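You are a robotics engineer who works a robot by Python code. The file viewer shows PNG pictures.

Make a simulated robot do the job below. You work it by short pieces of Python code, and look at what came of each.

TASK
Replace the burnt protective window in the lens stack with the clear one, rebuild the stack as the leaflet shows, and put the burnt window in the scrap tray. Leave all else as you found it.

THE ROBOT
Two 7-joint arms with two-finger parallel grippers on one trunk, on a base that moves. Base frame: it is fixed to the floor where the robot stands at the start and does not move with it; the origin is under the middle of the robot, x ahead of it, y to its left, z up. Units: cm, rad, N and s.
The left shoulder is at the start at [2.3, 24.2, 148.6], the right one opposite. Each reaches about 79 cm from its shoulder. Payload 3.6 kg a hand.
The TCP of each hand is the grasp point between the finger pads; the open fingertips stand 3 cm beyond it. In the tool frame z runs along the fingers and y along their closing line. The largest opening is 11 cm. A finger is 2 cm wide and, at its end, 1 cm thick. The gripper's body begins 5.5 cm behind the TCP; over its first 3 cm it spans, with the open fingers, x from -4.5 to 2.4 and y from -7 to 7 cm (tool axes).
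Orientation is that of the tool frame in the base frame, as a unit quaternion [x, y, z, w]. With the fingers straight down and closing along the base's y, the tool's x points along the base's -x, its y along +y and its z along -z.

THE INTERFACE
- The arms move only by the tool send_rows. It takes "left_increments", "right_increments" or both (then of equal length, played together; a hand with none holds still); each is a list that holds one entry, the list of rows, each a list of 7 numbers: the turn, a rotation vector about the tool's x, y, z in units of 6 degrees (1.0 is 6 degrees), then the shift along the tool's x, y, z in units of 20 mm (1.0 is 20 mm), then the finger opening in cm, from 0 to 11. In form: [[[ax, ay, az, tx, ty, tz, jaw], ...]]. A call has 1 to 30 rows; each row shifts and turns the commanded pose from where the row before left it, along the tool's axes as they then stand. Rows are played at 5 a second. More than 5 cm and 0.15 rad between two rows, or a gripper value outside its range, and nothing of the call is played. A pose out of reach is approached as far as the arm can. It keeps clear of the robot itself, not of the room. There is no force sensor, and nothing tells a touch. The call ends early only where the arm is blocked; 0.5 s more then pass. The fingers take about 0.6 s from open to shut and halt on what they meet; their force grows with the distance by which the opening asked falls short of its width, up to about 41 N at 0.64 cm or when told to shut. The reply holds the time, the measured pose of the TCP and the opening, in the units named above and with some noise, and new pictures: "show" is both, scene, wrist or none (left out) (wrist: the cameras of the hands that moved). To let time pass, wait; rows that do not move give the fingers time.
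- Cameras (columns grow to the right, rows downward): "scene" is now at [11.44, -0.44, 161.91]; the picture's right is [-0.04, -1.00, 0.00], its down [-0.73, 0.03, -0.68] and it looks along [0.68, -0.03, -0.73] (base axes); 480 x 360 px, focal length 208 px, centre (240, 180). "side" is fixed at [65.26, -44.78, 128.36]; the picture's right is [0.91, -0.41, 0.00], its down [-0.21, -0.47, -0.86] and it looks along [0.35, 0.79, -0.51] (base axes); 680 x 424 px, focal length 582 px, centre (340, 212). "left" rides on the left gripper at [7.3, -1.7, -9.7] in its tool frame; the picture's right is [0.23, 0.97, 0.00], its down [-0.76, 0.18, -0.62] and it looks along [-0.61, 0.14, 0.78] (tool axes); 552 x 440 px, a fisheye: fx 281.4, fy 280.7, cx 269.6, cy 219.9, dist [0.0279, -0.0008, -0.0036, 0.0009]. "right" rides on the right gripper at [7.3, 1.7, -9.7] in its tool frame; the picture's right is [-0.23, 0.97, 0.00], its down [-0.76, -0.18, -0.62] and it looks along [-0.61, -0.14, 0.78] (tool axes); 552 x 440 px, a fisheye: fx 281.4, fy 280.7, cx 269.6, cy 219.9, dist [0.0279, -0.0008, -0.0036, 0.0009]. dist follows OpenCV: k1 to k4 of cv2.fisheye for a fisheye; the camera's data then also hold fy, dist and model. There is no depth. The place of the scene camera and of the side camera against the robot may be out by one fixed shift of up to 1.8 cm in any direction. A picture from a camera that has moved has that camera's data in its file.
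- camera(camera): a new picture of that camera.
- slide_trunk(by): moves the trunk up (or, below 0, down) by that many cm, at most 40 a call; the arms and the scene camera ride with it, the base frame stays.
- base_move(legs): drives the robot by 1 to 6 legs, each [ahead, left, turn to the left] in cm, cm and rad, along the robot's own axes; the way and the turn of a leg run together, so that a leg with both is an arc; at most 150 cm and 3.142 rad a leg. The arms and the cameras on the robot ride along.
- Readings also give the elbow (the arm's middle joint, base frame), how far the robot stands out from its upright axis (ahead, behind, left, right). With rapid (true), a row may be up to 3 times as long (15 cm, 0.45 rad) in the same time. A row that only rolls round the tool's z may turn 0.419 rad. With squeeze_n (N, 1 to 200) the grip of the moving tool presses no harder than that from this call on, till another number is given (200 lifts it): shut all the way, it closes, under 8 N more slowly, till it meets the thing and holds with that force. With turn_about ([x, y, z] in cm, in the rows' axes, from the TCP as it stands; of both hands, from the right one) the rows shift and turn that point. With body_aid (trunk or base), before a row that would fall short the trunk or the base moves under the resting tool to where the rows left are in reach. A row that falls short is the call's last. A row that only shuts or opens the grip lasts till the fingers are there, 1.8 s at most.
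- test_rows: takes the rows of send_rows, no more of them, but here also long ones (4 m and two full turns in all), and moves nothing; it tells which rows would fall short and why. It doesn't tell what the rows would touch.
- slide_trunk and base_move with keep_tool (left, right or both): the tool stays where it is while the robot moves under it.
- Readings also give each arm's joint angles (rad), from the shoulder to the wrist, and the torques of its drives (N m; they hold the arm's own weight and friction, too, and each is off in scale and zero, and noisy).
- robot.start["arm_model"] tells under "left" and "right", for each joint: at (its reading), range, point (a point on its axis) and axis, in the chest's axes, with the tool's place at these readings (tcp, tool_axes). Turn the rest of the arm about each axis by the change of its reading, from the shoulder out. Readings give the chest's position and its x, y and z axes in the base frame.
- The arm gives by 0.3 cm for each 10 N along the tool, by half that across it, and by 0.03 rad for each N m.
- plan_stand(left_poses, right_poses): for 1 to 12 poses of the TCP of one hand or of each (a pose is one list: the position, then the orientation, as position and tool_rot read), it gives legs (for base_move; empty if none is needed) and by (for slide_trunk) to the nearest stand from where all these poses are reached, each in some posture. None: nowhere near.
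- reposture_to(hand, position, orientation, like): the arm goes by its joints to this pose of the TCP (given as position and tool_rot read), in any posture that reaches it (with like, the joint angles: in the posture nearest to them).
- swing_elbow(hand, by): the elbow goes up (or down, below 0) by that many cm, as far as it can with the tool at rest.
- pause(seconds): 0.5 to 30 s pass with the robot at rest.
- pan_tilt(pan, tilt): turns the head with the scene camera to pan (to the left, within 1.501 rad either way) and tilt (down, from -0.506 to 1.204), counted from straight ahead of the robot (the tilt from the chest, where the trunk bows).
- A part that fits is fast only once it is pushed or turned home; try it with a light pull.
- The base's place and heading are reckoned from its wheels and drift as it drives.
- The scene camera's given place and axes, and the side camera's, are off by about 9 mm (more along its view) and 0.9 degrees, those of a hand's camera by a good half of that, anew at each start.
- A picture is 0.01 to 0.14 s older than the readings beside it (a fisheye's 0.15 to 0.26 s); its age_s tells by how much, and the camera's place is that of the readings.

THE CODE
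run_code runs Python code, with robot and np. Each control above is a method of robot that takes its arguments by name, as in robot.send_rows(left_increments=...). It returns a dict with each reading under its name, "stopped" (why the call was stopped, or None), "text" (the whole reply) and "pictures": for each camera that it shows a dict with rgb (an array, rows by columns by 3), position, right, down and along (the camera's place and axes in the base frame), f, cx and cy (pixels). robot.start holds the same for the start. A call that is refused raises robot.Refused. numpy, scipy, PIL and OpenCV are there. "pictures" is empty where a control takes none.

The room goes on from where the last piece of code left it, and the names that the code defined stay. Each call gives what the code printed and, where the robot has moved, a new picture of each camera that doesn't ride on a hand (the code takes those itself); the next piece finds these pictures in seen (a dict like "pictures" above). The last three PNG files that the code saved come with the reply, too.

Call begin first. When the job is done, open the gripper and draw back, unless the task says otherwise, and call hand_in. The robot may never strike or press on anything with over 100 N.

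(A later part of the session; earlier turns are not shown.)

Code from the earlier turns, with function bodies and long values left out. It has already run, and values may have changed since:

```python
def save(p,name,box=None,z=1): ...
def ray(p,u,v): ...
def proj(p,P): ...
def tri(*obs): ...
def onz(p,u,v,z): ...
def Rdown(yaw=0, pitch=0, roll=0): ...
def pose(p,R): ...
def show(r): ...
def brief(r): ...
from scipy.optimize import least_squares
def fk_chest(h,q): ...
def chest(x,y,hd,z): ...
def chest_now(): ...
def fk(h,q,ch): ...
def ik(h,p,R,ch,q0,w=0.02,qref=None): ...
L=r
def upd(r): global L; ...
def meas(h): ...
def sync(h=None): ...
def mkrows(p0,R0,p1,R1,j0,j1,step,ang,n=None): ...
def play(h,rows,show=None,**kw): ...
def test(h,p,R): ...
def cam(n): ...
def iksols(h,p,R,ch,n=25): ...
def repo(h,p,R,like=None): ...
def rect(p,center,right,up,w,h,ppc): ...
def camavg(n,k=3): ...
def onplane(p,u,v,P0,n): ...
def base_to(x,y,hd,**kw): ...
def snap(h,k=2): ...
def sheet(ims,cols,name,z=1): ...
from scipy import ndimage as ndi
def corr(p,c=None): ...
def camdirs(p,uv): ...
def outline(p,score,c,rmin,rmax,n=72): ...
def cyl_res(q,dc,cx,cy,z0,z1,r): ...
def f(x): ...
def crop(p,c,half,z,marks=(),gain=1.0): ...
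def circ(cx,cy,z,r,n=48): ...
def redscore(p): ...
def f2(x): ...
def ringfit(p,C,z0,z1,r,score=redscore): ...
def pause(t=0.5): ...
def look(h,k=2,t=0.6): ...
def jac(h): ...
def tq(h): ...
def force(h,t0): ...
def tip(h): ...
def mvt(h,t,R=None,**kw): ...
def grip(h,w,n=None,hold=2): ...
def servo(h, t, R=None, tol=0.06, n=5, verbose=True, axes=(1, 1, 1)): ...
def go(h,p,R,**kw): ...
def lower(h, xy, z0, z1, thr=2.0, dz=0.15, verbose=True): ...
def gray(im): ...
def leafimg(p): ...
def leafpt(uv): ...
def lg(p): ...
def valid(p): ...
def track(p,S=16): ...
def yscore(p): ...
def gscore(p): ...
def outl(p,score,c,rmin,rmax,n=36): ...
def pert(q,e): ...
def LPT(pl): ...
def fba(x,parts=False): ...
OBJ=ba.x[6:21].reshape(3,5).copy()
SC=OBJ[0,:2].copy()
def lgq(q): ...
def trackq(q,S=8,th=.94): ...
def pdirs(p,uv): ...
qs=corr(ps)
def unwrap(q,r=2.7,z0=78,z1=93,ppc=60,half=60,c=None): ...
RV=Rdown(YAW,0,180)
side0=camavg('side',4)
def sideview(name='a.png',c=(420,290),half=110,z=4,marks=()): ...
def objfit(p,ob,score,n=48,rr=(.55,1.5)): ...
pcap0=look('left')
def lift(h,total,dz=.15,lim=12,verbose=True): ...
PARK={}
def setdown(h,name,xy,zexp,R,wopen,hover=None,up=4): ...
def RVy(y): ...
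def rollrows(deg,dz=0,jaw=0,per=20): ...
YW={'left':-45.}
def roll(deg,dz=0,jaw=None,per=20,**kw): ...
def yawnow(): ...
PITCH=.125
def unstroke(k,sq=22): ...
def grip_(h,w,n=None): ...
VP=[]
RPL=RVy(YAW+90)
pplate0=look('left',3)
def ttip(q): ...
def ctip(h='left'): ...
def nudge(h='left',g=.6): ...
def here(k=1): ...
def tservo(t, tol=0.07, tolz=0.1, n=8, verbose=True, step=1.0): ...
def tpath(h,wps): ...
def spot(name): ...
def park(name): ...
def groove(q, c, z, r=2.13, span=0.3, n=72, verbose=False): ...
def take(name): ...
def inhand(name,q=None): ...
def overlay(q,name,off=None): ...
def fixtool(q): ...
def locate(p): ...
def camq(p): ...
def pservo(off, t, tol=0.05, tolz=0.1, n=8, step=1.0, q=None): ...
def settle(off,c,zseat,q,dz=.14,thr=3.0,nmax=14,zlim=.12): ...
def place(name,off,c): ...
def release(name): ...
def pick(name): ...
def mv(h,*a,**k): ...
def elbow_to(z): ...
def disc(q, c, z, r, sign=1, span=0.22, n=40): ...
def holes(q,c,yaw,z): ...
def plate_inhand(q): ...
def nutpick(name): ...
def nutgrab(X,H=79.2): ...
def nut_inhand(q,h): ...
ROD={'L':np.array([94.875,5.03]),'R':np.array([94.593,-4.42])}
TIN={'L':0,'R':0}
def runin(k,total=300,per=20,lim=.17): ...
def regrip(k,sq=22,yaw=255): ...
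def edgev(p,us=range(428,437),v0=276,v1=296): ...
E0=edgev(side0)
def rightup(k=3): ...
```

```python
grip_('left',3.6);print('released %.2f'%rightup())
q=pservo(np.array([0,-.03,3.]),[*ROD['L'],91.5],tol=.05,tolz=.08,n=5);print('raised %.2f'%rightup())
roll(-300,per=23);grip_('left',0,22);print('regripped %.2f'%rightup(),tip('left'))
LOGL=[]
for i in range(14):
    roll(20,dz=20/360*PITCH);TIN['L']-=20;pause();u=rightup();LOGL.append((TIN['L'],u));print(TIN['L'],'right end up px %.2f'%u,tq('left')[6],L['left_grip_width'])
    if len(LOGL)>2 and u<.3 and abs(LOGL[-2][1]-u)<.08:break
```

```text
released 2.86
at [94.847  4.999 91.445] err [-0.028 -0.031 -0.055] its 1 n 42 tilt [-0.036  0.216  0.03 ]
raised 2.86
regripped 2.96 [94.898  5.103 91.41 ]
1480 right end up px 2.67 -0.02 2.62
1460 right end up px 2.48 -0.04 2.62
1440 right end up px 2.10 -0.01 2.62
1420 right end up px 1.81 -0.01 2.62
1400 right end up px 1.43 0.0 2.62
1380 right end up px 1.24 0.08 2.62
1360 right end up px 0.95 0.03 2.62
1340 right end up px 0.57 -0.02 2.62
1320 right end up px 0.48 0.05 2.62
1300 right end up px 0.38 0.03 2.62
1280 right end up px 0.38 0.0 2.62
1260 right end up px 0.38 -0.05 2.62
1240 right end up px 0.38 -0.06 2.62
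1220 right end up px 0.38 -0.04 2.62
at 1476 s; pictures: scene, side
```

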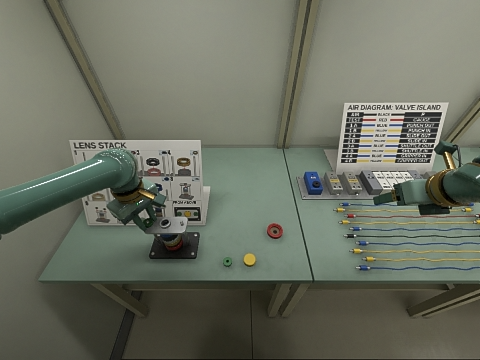

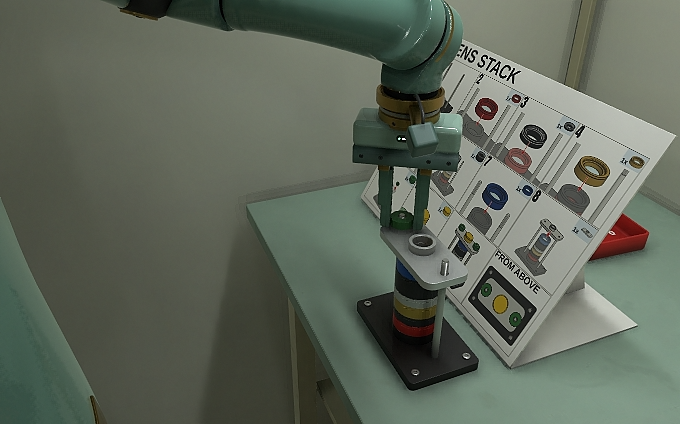

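```python
for i in range(5):
    roll(-20,dz=-20/360*PITCH);TIN['L']+=20;pause();print(TIN['L'],'%.2f'%rightup())
grip_('left',3.6);print('%.2f'%rightup());mv('left',d=[0,0,5],step=1,quiet=True);roll(30-YW['left'],per=23);pause();nudge()
X,obs=nutpick('nutR')
```

```text
1240 0.38
1260 0.38
1280 0.38
1300 0.38
1320 0.48
0.48
every row is in reach
[0.768, 0.22, -1.182, 1.428, 1.319, -1.885, -2.037] [72.37, 6.79, 105.69]
(array([ 88.506, -17.191,   0.437]), 0.01204346939700851, 40)
(array([ 88.434, -17.151,   0.439]), 0.014177447870635268, 40)
(array([ 88.544, -17.11 ,   0.463]), 0.009573902128889006, 40)
(array([ 88.398, -17.09 ,   0.454]), 0.00531358330407708, 40)
(array([ 88.664, -17.017,   0.43 ]), 0.01679430038371746, 40)
nut top [ 88.512 -17.108  79.211] [0.08, 0.07, 0.03, 0.1, 0.17]
at 1502 s; pictures: scene, side, c.png
```

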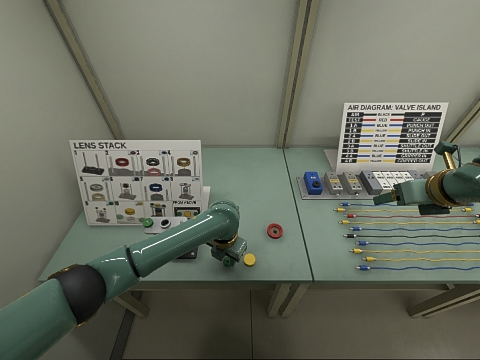

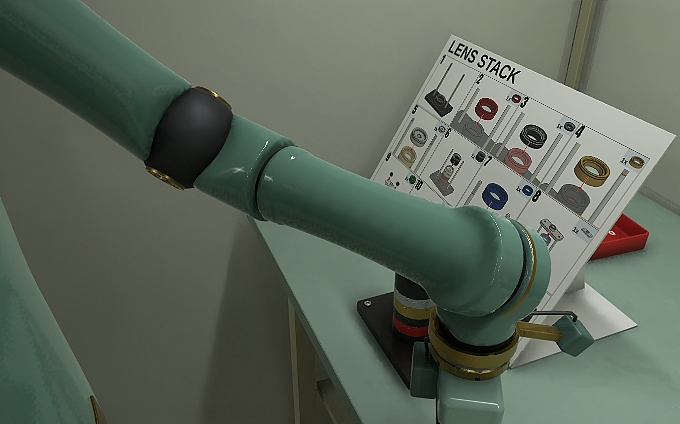

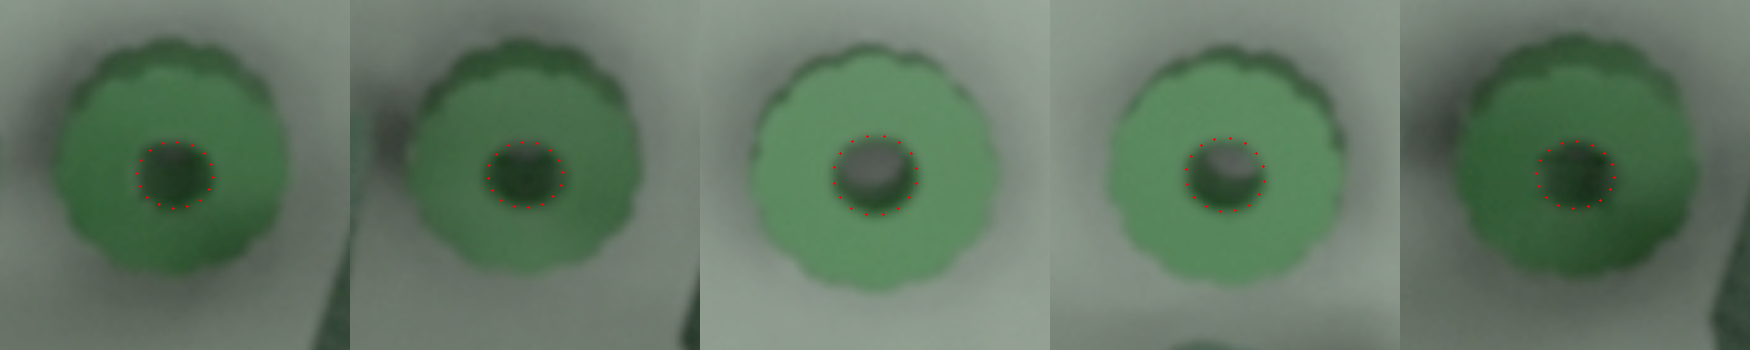

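```python
zgripR=nutgrab(X)
mvt('left',[*ROD['R'],96.5],RVy(60),step=2.5,quiet=True);YW['left']=60.;elbow_to(118)
print(robot.test_rows(left_increments=[rollrows(195,0,0,15)])['text'])
roll(255-60,per=15);pause();nudge();print(L['left_joint angles'])
q=here(3);print(q['n'],q['e']);offN=nut_inhand(q,79.2-zgripR)
offB=np.array([offN[0],-.06,3+zgripR-78.0])
q=pservo(offB,[*ROD['R'],94],tol=.1,tolz=.2,q=q);q=pservo(offB,[*ROD['R'],93.15],tol=.04,tolz=.1,q=q,step=.5)
q,h,F=settle(offB,ROD['R'],91.06,q,dz=.15,nmax=16)
sheet([crop(q,[270,195],50,8,gain=1.6),sideview(None,(445,258),40,10)],2,'a.png')
```

```text
e [-0.074 -0.068 -0.054]
grip 2.65
grip 3.59
grip 2.62
tip z at grip 78.29337531996134
elbow [76.63, 18.52, 117.88] [1.187, 0.616, -1.265, 1.665, 1.871, -1.997, -0.442]
every row is in reach
[1.438, 0.637, -1.62, 1.656, 1.909, -1.698, 2.871]
47 [0.035 0.095 0.002 0.001 0.002 0.002]
nut top in tool [-0.031 -0.075  2.093] 0.42137445257742945 (0.019354343794768886, 40)
at [94.561 -4.437 94.097] err [-0.032 -0.017  0.097] its 1 n 37 tilt [ 0.001  0.143 -0.172]
at [94.579 -4.383 93.167] err [-0.014  0.037  0.017] its 3 n 35 tilt [ 0.013  0.147 -0.105]
  above seat 1.81 xy [0.059 0.018] F [ 0.929 -0.922 -0.807]
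  above seat 1.64 xy [-0.018  0.014] F [-0.021  0.754  0.692]
  above seat 1.57 xy [0.017 0.026] F [ 2.322 -0.203  0.084]
  above seat 1.42 xy [0.008 0.042] F [2.144 0.922 0.704]
  above seat 1.22 xy [0.006 0.053] F [ 2.723 -0.013  0.433]
  above seat 1.07 xy [0.011 0.039] F [2.738 2.036 0.852]
  above seat 0.92 xy [0.007 0.048] F [2.231 1.222 0.907]
  above seat 0.76 xy [0.043 0.016] F [0.303 2.754 0.259]
  above seat 0.58 xy [0.067 0.058] F [ 2.148  3.777 -0.49 ]
  above seat 0.58 xy [0.063 0.057] F [4.756 2.879 0.61 ]
  above seat 0.58 xy [0.061 0.055] F [3.342 5.657 5.873]
at 1540 s; pictures: scene, side, a.png
```

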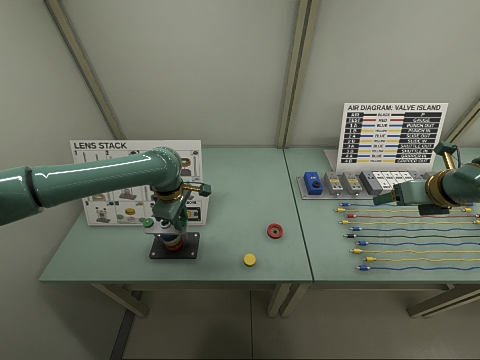

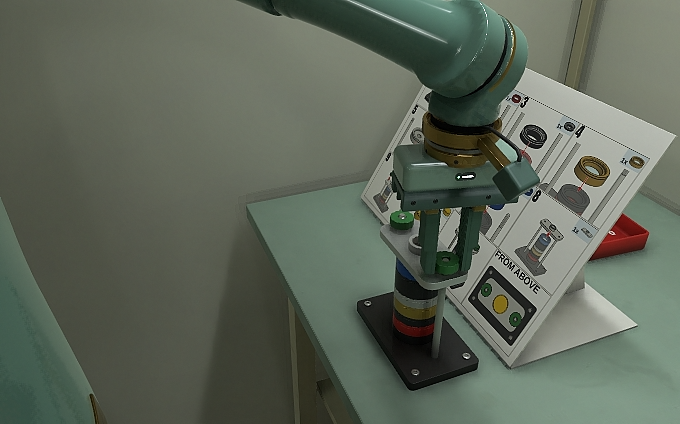

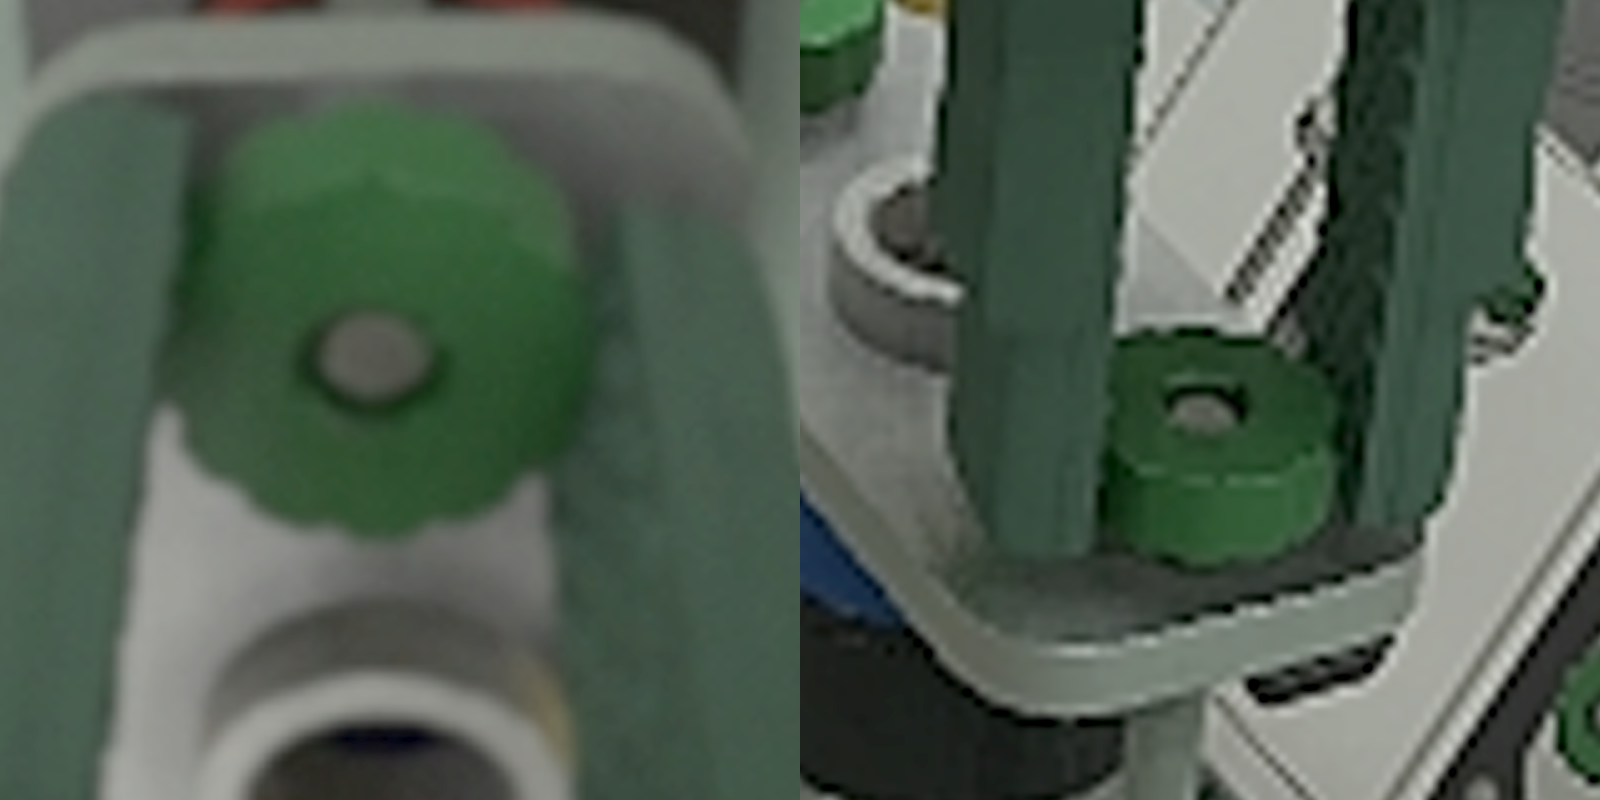

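```python
mv('left',d=[.08,.08,.05],quiet=True)
runin('R');b_=tip('left');t0=tq('left')
for i in range(3):
    mv('left',d=[0,0,.17],quiet=True);pause();F=force('left',t0);print('pull',tip('left')-b_,F)
caught=(tip('left')-b_)[2]<.15 and F[2]<-5;print('caught',caught)
def regrip(k,sq=22,yaw=255):
    grip_('left',3.6);roll(yaw-YW['left'],per=23,jaw=3.6)
    z=91.38+max(0,(1320-TIN[k])/360*PITCH)
    q=pservo(np.array([0,-.03,3.]),[*ROD[k],z],tol=.05,tolz=.08,n=5);grip_('left',0,sq);return q
if caught:
    mv('left',d=[0,0,-.3],quiet=True)
    for i in range(3):
        regrip('R')
        hit=runin('R');print('%.2f'%rightup())
        if hit:break
```

```text
R 300 T7 [ 0.03 -0.04 -0.03 -0.02 -0.04 -0.01 -0.01 -0.03 -0.05 -0.05 -0.03 -0.04 -0.02 -0.04  0.01] w 2.61 tip [94.516 -4.503 91.82 ]
pull [0. 0. 0.] [ 0.196 -0.253 -2.069]
pull [0. 0. 0.] [ 0.248 -0.867 -6.303]
pull [0. 0. 0.] [ 1.591 -1.683 -9.31 ]
caught True
at [94.602 -4.455 91.72 ] err [ 0.009 -0.035 -0.014] its 4 n 31 tilt [-0.058  0.229 -0.223]
R 600 T7 [-0.01  0.03  0.05 -0.03 -0.03 -0.05  0.01 -0.02 -0.04 -0.03 -0.02 -0.05 -0.06 -0.04 -0.02] w 2.65 tip [94.693 -4.539 91.47 ]
11.17
at [94.558 -4.419 91.585] err [-0.035  0.001 -0.045] its 1 n 31 tilt [-0.059  0.15  -0.046]
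R 900 T7 [-0.04 -0.03  0.08  0.05  0.07 -0.01  0.02 -0.02 -0.01 -0.04 -0.03  0.    0.01 -0.04 -0.04] w 2.63 tip [94.591 -4.585 91.32 ]
11.08
at [94.599 -4.441 91.519] err [ 0.006 -0.021 -0.006] its 2 n 31 tilt [ 0.137  0.19  -0.211]
R 1200 T7 [ 0.02  0.01 -0.02 -0.04 -0.01  0.03 -0.03 -0.01 -0.03 -0.05 -0.04 -0.01 -0.05  0.03  0.07] w 2.64 tip [94.662 -4.644 91.32 ]
10.88
at 1613 s; pictures: scene, side
```

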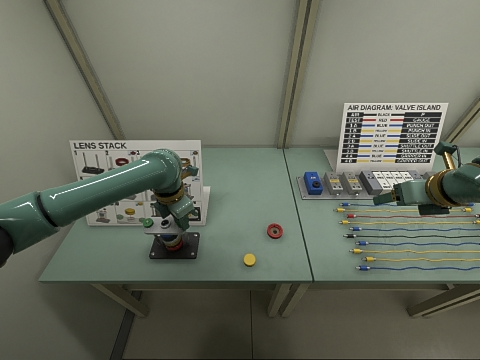

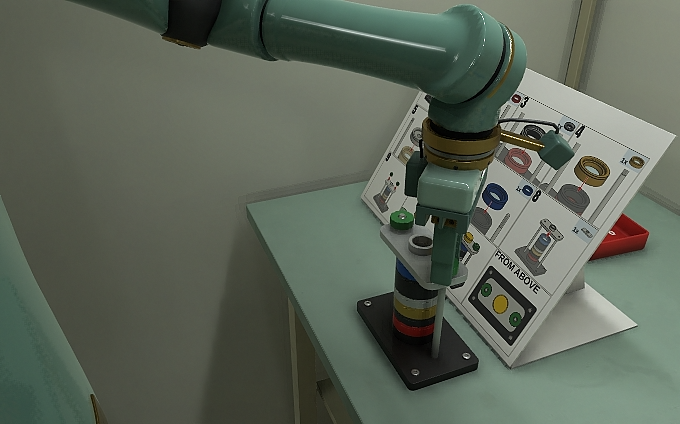

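```python
def snug(k,lim,per=8,total=296):
    for i in range(int(total/per)):
        roll(-per,dz=-per/360*PITCH);TIN[k]+=per;a=tq('left')[6];pause();b=tq('left')[6];w=L['left_grip_width']
        print(k,TIN[k],'yaw',YW['left'],'T7',a,b,'w',w)
        if (a+b)/2<-lim:return True
    return False
regrip('R',sq=200);print('%.2f'%rightup())
print(snug('R',.2,per=10))
save(sideview(None,(425,270),65,7),'a.png')
```

```text
at [94.595 -4.426 91.375] err [ 0.002 -0.006 -0.046] its 1 n 31 tilt [ 0.097  0.152 -0.127]
9.36
R 1210 yaw 245.0 T7 -0.02 0.01 w 2.59
R 1220 yaw 235.0 T7 -0.03 0.08 w 2.59
R 1230 yaw 225.0 T7 0.01 0.09 w 2.59
R 1240 yaw 215.0 T7 -0.03 -0.01 w 2.59
R 1250 yaw 205.0 T7 0.0 -0.04 w 2.59
R 1260 yaw 195.0 T7 -0.03 0.07 w 2.59
R 1270 yaw 185.0 T7 -0.06 0.01 w 2.59
R 1280 yaw 175.0 T7 -0.02 0.03 w 2.59
R 1290 yaw 165.0 T7 -0.05 0.05 w 2.59
R 1300 yaw 155.0 T7 -0.04 0.0 w 2.59
R 1310 yaw 145.0 T7 -0.05 -0.03 w 2.59
R 1320 yaw 135.0 T7 -0.04 -0.03 w 2.59
R 1330 yaw 125.0 T7 -0.07 0.0 w 2.59
R 1340 yaw 115.0 T7 -0.07 0.02 w 2.59
R 1350 yaw 105.0 T7 -0.08 -0.07 w 2.59
R 1360 yaw 95.0 T7 -0.09 -0.02 w 2.59
R 1370 yaw 85.0 T7 -0.08 0.06 w 2.59
R 1380 yaw 75.0 T7 -0.09 -0.02 w 2.59
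R 1390 yaw 65.0 T7 -0.06 -0.03 w 2.59
R 1400 yaw 55.0 T7 -0.1 -0.05 w 2.59
R 1410 yaw 45.0 T7 -0.11 -0.01 w 2.59
R 1420 yaw 35.0 T7 -0.09 -0.1 w 2.59
R 1430 yaw 25.0 T7 -0.11 -0.07 w 2.59
R 1440 yaw 15.0 T7 -0.14 -0.12 w 2.59
R 1450 yaw 5.0 T7 -0.1 -0.01 w 2.59
R 1460 yaw -5.0 T7 -0.15 -0.04 w 2.59
R 1470 yaw -15.0 T7 -0.14 -0.12 w 2.59
R 1480 yaw -25.0 T7 -0.12 -0.12 w 2.59
R 1490 yaw -35.0 T7 -0.14 -0.08 w 2.59
False
at 1650 s; pictures: scene, side, a.png
```

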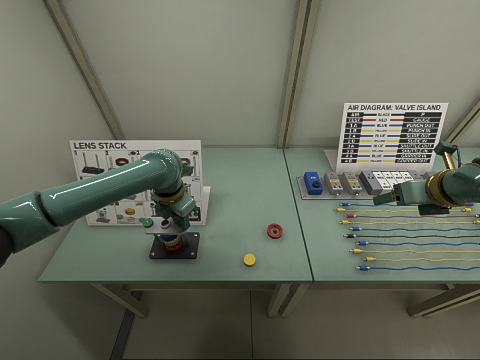

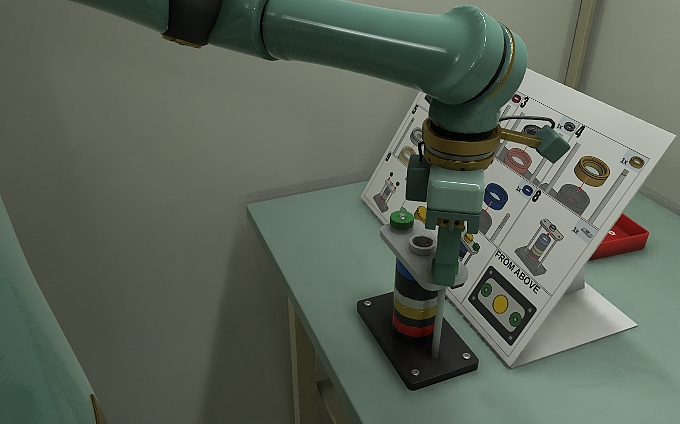

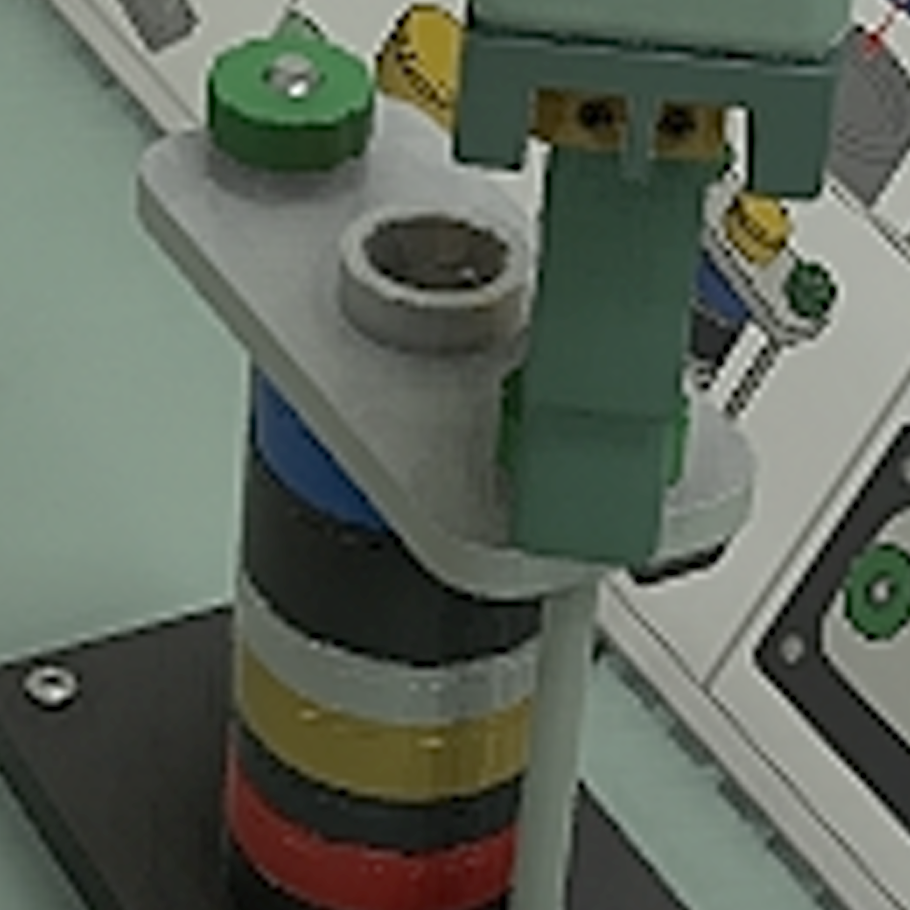

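```python
def gonut(k,sq=200):
    grip_('left',3.6);mv('left',d=[0,0,3],step=1,quiet=True)
    if YW['left']<30:roll(30-YW['left'],per=23)
    mvt('left',[*ROD[k],94.4],step=2,quiet=True)
    roll(255-YW['left'],per=23);pause();nudge()
    q=pservo(np.array([0,-.03,3.]),[*ROD[k],93.3],tol=.1,tolz=.2,n=4)
    q=pservo(np.array([0,-.03,3.]),[*ROD[k],91.36],tol=.05,tolz=.07,n=6,q=q,step=.7);grip_('left',0,sq);return q
q=gonut('L');print('%.2f'%rightup(),L['left_grip_width'])
print(snug('L',.3,per=10,total=200));print('%.2f'%rightup())
save(sideview(None,(425,270),65,7),'a.png')
```

```text
at [94.937  5.013 93.341] err [ 0.062 -0.017  0.041] its 1 n 46 tilt [ 0.124  0.211 -0.107]
at [94.851  5.062 91.295] err [-0.024  0.032 -0.065] its 2 n 41 tilt [ 0.117  0.176 -0.113]
-0.19 2.61
L 1330 yaw 245.0 T7 -0.07 -0.02 w 2.61
L 1340 yaw 235.0 T7 -0.12 -0.01 w 2.61
L 1350 yaw 225.0 T7 -0.14 0.01 w 2.61
L 1360 yaw 215.0 T7 -0.1 -0.03 w 2.61
L 1370 yaw 205.0 T7 -0.14 -0.08 w 2.61
L 1380 yaw 195.0 T7 -0.06 -0.08 w 2.61
L 1390 yaw 185.0 T7 -0.14 -0.08 w 2.61
L 1400 yaw 175.0 T7 -0.15 -0.08 w 2.61
L 1410 yaw 165.0 T7 -0.15 -0.03 w 2.61
L 1420 yaw 155.0 T7 -0.18 -0.07 w 2.61
L 1430 yaw 145.0 T7 -0.13 -0.1 w 2.61
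L 1440 yaw 135.0 T7 -0.17 -0.09 w 2.61
L 1450 yaw 125.0 T7 -0.18 -0.06 w 2.61
L 1460 yaw 115.0 T7 -0.18 -0.12 w 2.61
L 1470 yaw 105.0 T7 -0.19 0.0 w 2.61
L 1480 yaw 95.0 T7 -0.46 -0.42 w 2.61
True
-0.10
at 1681 s; pictures: scene, side, a.png
```

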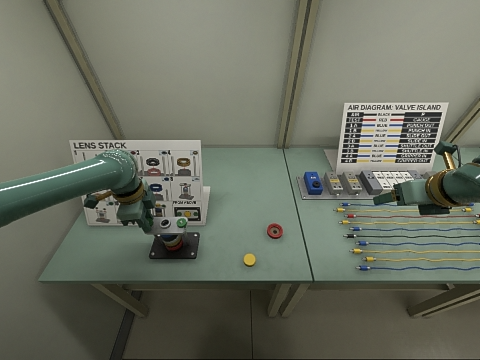

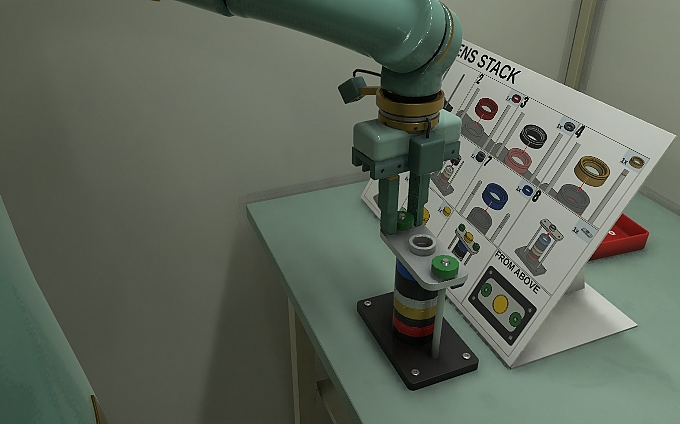

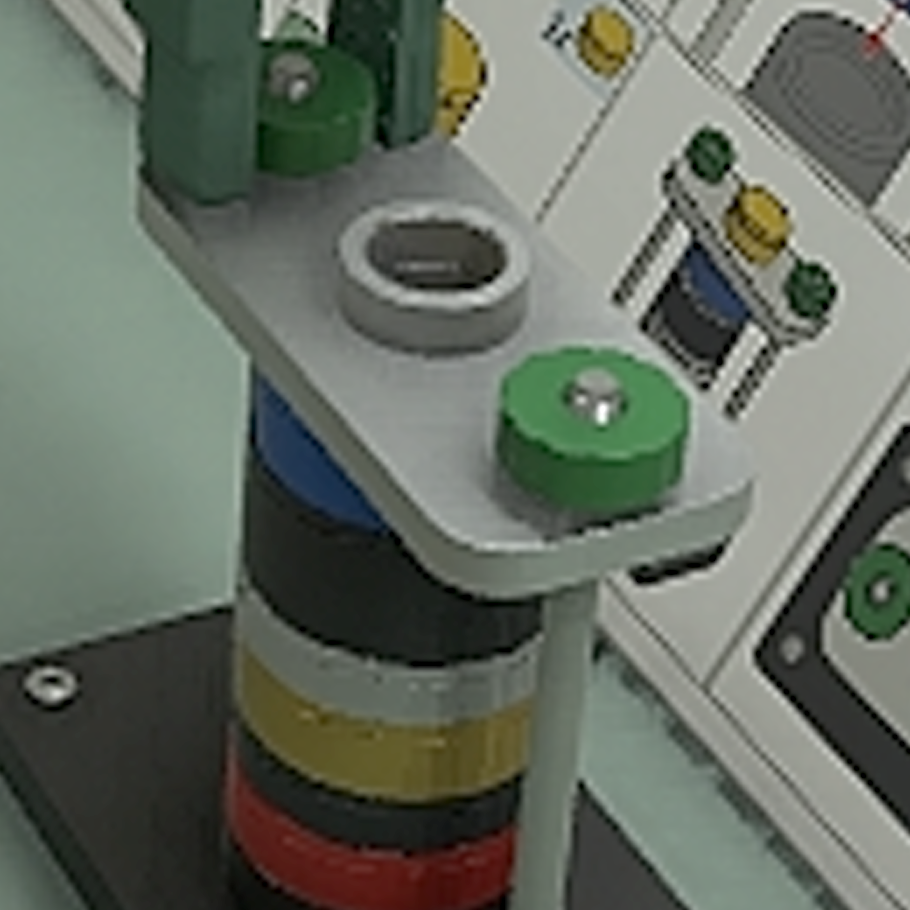

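```python
for i in range(5):
    roll(-2);TIN['L']+=2;a=tq('left')[6];pause();b=tq('left')[6];w=L['left_grip_width'];print('L',TIN['L'],yawnow(),a,b,w)
    if (a+b)/2<-.54 or w>2.64:break
q=gonut('R');print(L['left_grip_width'])
print(snug('R',.3,per=5,total=150))
```

```text
L 1482 94.0 -0.48 -0.49 2.62
L 1484 91.8 -0.46 -0.48 2.67
at [94.642 -4.432 93.276] err [ 0.049 -0.012 -0.024] its 1 n 33 tilt [ 0.096  0.341 -0.013]
at [94.624 -4.429 91.4  ] err [ 0.031 -0.009  0.04 ] its 2 n 31 tilt [ 0.089  0.26  -0.081]
2.66
R 1495 yaw 250.0 T7 -0.2 -0.05 w 2.66
R 1500 yaw 245.0 T7 -0.21 -0.16 w 2.66
R 1505 yaw 240.0 T7 -0.24 -0.12 w 2.66
R 1510 yaw 235.0 T7 -0.19 -0.14 w 2.66
R 1515 yaw 230.0 T7 -0.22 -0.18 w 2.66
R 1520 yaw 225.0 T7 -0.34 -0.19 w 2.69
R 1525 yaw 220.0 T7 -0.22 -0.19 w 2.69
R 1530 yaw 215.0 T7 -0.13 -0.04 w 2.63
R 1535 yaw 210.0 T7 -0.23 -0.16 w 2.61
R 1540 yaw 205.0 T7 -0.46 -0.42 w 2.62
True
at 1705 s; pictures: scene, side
```

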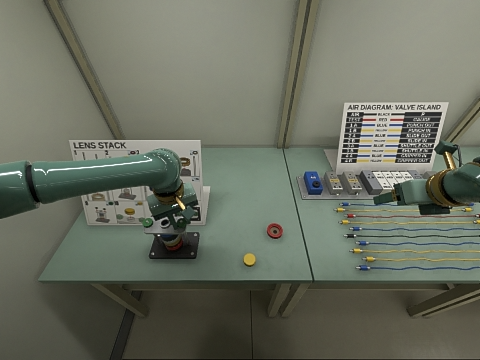

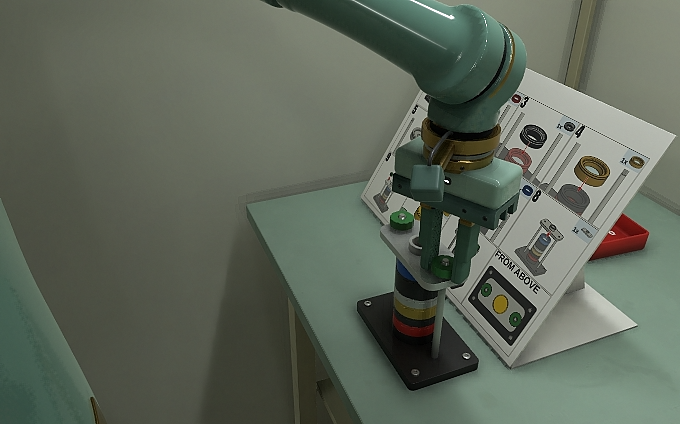

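```python
def lobephase(p):
    q=camq(p);t=ttip(q);z=92.3;d=disc(q,t,z,.46,span=.3,sign=1);c=t[:2]
    g=gscore(p);a0=np.arctan2(t[1]-q['position'][1],t[0]-q['position'][0])
    A=a0+np.radians(np.arange(-42,43,1.5));rs=np.arange(1.0,1.7,.005)
    P=np.stack([c[0]+np.outer(np.cos(A),rs),c[1]+np.outer(np.sin(A),rs),np.full((len(A),len(rs)),z)],-1)
    uv=proj(q,P.reshape(-1,3));v=ndi.map_coordinates(g,[uv[:,1],uv[:,0]],order=1).reshape(len(A),-1)
    r=rs[(-ndi.gaussian_filter1d(v,8,axis=1,order=1)).argmax(1)]
    M=np.c_[np.ones(len(A)),np.cos(A),np.sin(A),np.cos(12*A),np.sin(12*A)];x=np.linalg.lstsq(M,r,rcond=None)[0]
    return round(float(np.degrees(np.arctan2(x[4],x[3]))/12%30),1),round(float(np.hypot(x[3],x[4])),3)
print(yawnow(),lobephase(snap('left',3)))
for i in range(8):
    roll(-2);TIN['R']+=2;a=tq('left')[6];pause();b=tq('left')[6];w=L['left_grip_width'];print('R',TIN['R'],yawnow(),a,b,w,'lobe',lobephase(snap('left',3)))
    if w>2.68:break
```

```text
-154.3 (12.4, 0.038)
R 1542 -156.0 -0.51 -0.54 2.63 lobe (12.1, 0.033)
R 1544 -158.2 -0.45 -0.44 2.65 lobe (12.6, 0.028)
R 1546 -160.4 -0.43 -0.38 2.67 lobe (12.2, 0.031)
R 1548 -162.3 -0.37 -0.3 2.68 lobe (12.4, 0.032)
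R 1550 -164.3 -0.34 -0.27 2.68 lobe (13.2, 0.032)
R 1552 -166.3 -0.3 -0.21 2.69 lobe (14.3, 0.023)
at 1711 s; pictures: scene, side
```

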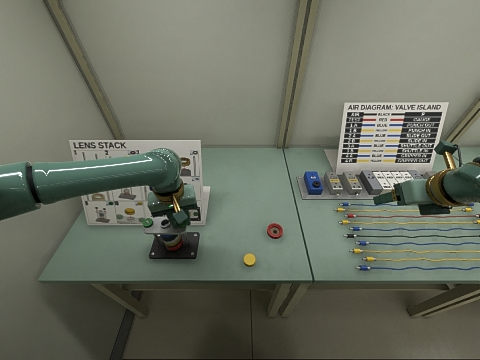

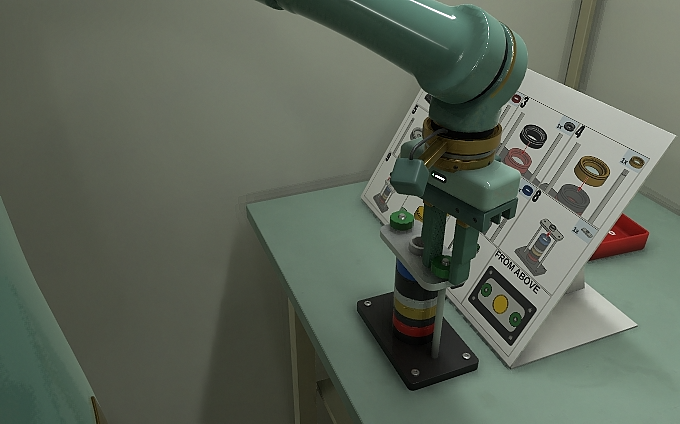

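```python
grip_('left',3.6);mv('left',d=[0,0,3],step=1,quiet=True);mvt('left',[*ROD['L'],94.4],step=2,quiet=True);roll(247-YW['left']);pause();nudge()
q=pservo(np.array([0,-.03,3.]),[*ROD['L'],93.3],tol=.1,tolz=.2,n=4);q=pservo(np.array([0,-.03,3.]),[*ROD['L'],91.36],tol=.05,tolz=.07,n=6,q=q,step=.7);grip('left',0,200)
for i in range(20):
    roll(-2);a=tq('left')[6];pause();b=tq('left')[6];w=L['left_grip_width'];print('L',yawnow(),a,b,w,'lobe',lobephase(snap('left',3)))
    if w>2.665 and i>1:break
grip_('left',3.6);mv('left',d=[0,0,5],step=1,quiet=True);roll(30-YW['left'],per=23);pause();nudge()
sheet([crop(side0,(425,280),75,6,gain=1.3),sideview(None,(425,280),75,6)],2,'a.png')
```

```text
at [94.858  5.037 93.409] err [-0.017  0.007  0.109] its 1 n 46 tilt [-0.1    0.25   0.159]
at [94.888  5.048 91.388] err [0.013 0.018 0.028] its 2 n 39 tilt [-0.105  0.237  0.184]
grip 2.63
L -114.1 -0.48 -0.51 2.63 lobe (23.3, 0.037)
L -116.1 -0.46 -0.42 2.65 lobe (23.2, 0.035)
L -118.0 -0.47 -0.37 2.66 lobe (22.8, 0.036)
L -120.4 -0.41 -0.44 2.66 lobe (23.1, 0.037)
L -122.3 -0.37 -0.31 2.67 lobe (23.2, 0.032)
at 1732 s; pictures: scene, side, a.png
```

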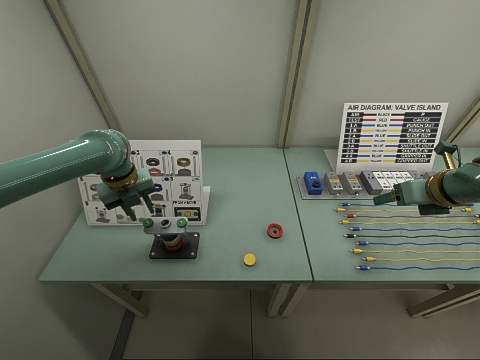

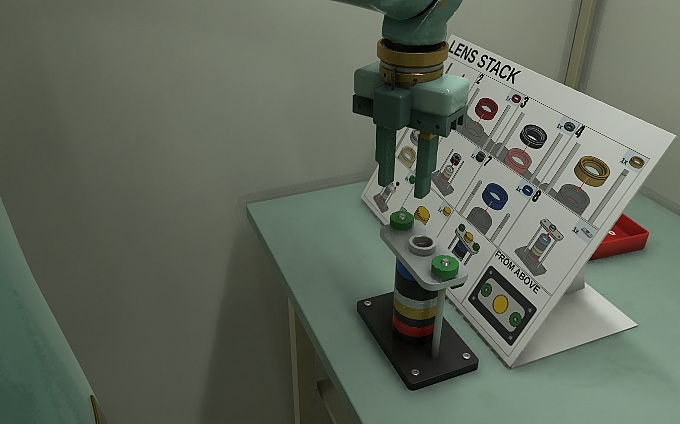

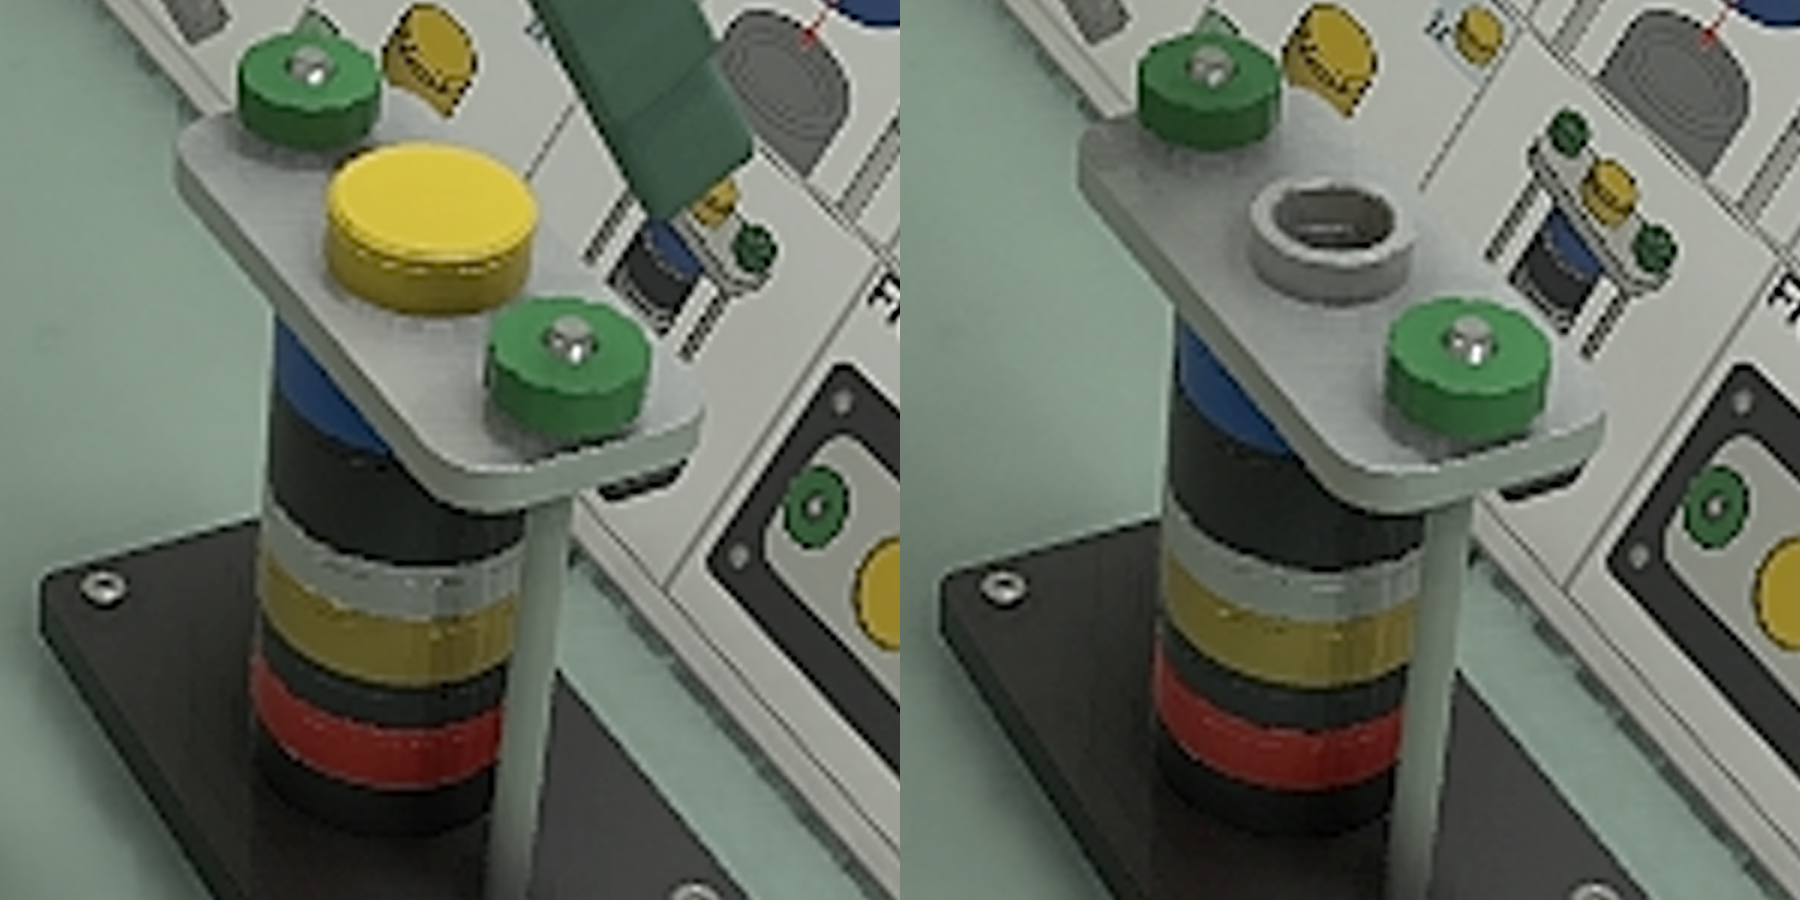

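```python
mvt('left',[*SC,95],RPL,step=2,quiet=True);q=here(3)
d=disc(q,SC,91.9,1.08,span=.3);print('collar',d,q['n']);COL=d[0][:2]
for v in VP[:2]: print('before',disc(v,SC,91.9,1.08,span=.3))
print('before same view',disc(locate(pplate0),SC,91.9,1.08,span=.3))
c=PARK['cap'][0][:2].copy();R1=RVy(-45);R2=RVy(45)
print(tpath('left',[([*SC,96.5],RPL),([*c,96.5],RV),([*c,78.3],R1)]))
mvt('left',[*SC,96.5],quiet=True);mvt('left',[*c,96.5],RV,jaw=5,step=2.5,quiet=True);mvt('left',[*c,81],R1,step=2.5,quiet=True);pause();nudge()
CAPM=[78.15,79.3,1.83]
for i in range(2):
    p=look('left',2);f_=objfit(p,np.r_[c,CAPM],yscore);q=camq(p);c=f_[0];print(f_[:2],ttip(q),tip('left'))
    e=np.r_[c-ttip(q)[:2],78.25-(tip('left')[2]+ttip(q)[2])/2];mv('left',d=e,step=.7,quiet=True)
grip('left',0,8);grip('left',5);mv('left',R=R2,ang=.15,quiet=True);pause();grip('left',0,15)
p=look('left',3);q=camq(p);zgC=(tip('left')[2]+ttip(q)[2])/2;print(zgC)
mv('left',d=[0,0,1],step=.5,quiet=True);mvt('left',[*ctip()[:2],96.5],step=2,quiet=True);mvt('left',[*SC,96.5],RPL,step=2.5,quiet=True);pause();nudge()
p=look('left',3);t=ttip(camq(p));f_=objfit(p,np.r_[t[:2],np.array(CAPM[:2])+t[2]-zgC,1.83],yscore);print('cap - tip',f_[0]-t[:2],f_[1])
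t=ttip(camq(pcap0));f0=objfit(pcap0,np.r_[t[:2],np.array(CAPM[:2])+t[2]-78.2,1.83],yscore);print('at removal',f0[0]-t[:2])
sheet([crop(p,[270,195],70,6,gain=1.4),crop(pcap0,[270,195],70,6,gain=1.4)],2,'a.png')
```

```text
collar (array([94.795,  0.229,  1.112]), 0.010776524452214886, 40) 53
before (array([94.761,  0.319,  1.12 ]), 0.005244230216534751, 40)
before (array([94.764,  0.27 ,  1.111]), 0.007557533681027406, 40)
before same view (array([94.788,  0.18 ,  1.14 ]), 0.010174908707873964, 40)
every row is in reach
(array([ 89.057, -23.991]), 0.010147658942055271) [ 88.907 -23.809  80.984] [ 88.871 -23.84   81.08 ]
(array([ 89.079, -24.028]), 0.01903208968029335) [ 89.197 -24.109  78.214] [ 89.051 -24.22   78.07 ]
grip 3.71
grip 5.01
grip 3.71
78.42204860806092
cap - tip [-0.01  0.23] 0.0385375650382227
at removal [0.043 0.027]
at 1762 s; pictures: scene, side, a.png
```

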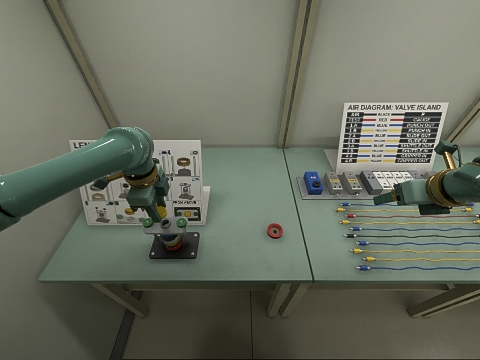

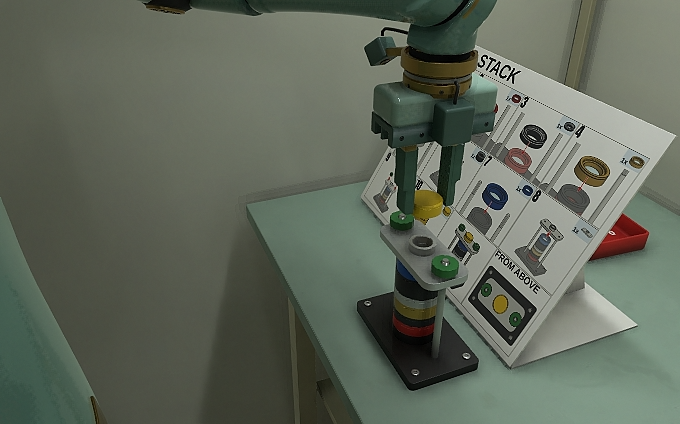

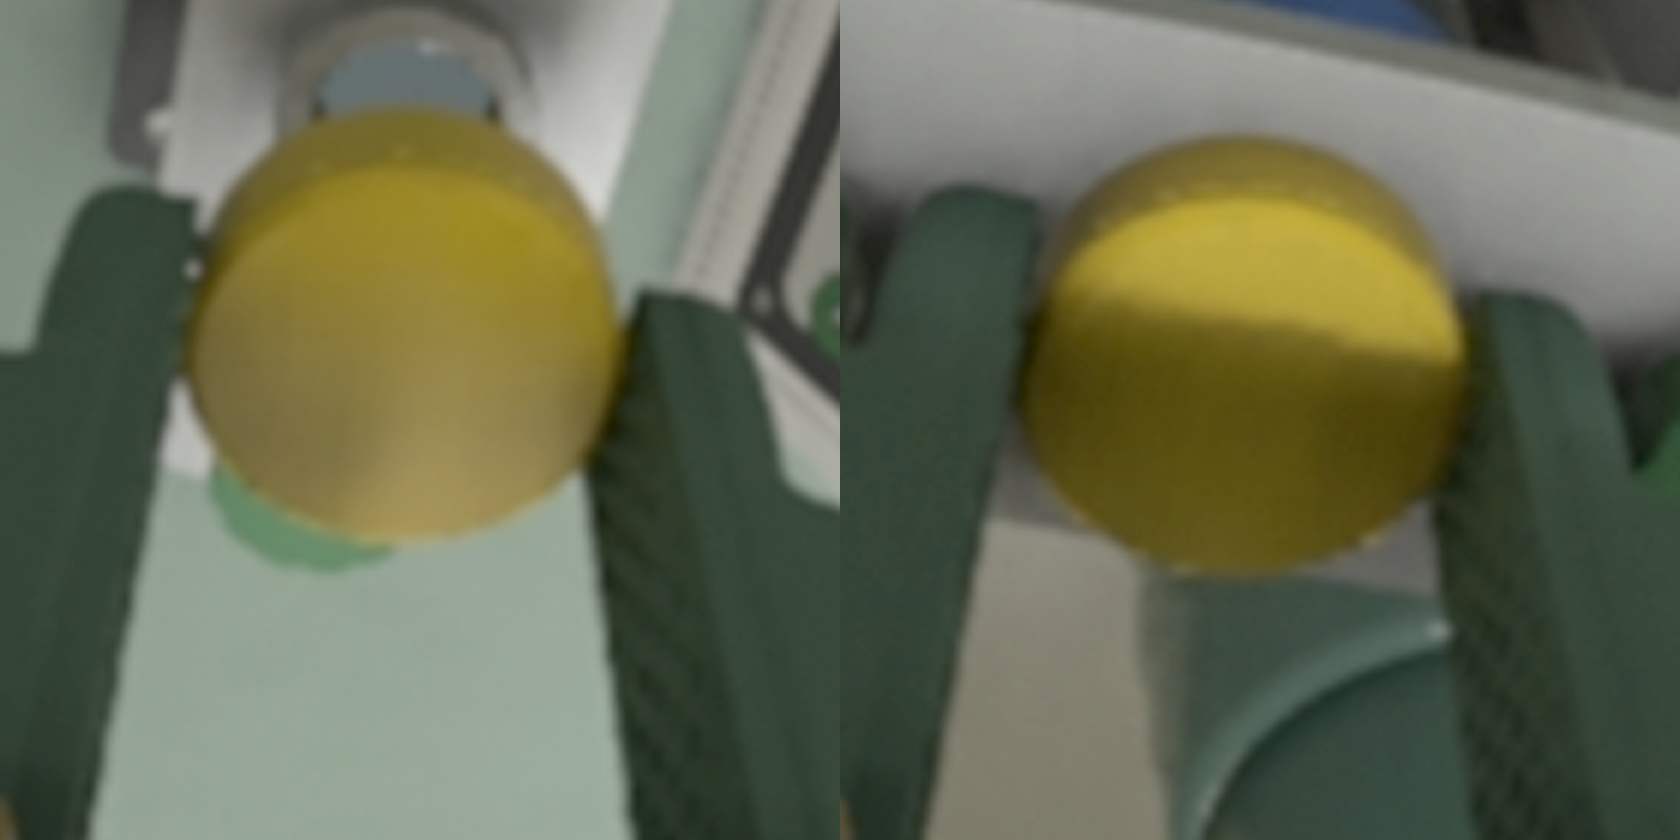

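```python
def capfit(q,pside,guess):
    P=np.array(guess);c=proj(q,P)[0];R_=281*1.83/np.linalg.norm(q['position']-P);o1=outl(q,yscore(q),c,R_*.55,R_*1.5,60);d1=camdirs(q,o1)
    q2=dict(qs);q2['rgb']=pside['rgb'];c=proj(q2,P)[0];o2=outl(q2,yscore(q2),c,8,24,60);d2=pdirs(q2,o2)
    h=(OBJ[0][3]-OBJ[0][2])/2
    g=least_squares(lambda y:np.r_[cyl_res(q,d1,y[0],y[1],y[2]-h,y[2]+h,1.825),cyl_res(q2,d2,y[0],y[1],y[2]-h,y[2]+h,1.825)],P,loss='cauchy',f_scale=.03)
    return g.x,np.median(np.abs(g.fun)),[crop(q,proj(q,g.x)[0],55,7,[(o1,(255,0,0))]),crop(q2,proj(q2,g.x)[0],27.5,14,[(o2,(255,0,0))])]
q=here(3);q=pservo(np.array([0,0,3.]),[*SC,94.2],tol=.1,tolz=.2,q=q)
X,res,ims=capfit(q,camavg('side',4),ttip(q)+[0,.1,.2]);print(X,res,X-ttip(q));sheet(ims,2,'a.png')
offC=q['tR'].T@(X-q['tp']);print(offC,'cap centre at first',OBJ[0][:2],OBJ[0][2:4].mean())
```

```text
at [94.829  0.262 94.124] err [ 0.099 -0.048 -0.076] its 1 n 52 tilt [0.224 0.146 0.029]
[94.811  0.443 94.369] 0.09541249822852749 [-0.018  0.182  0.245]
[ 0.182 -0.024  2.755] cap centre at first [94.73  0.31] 91.8640965517145
at 1764 s; pictures: scene, side, a.png
```

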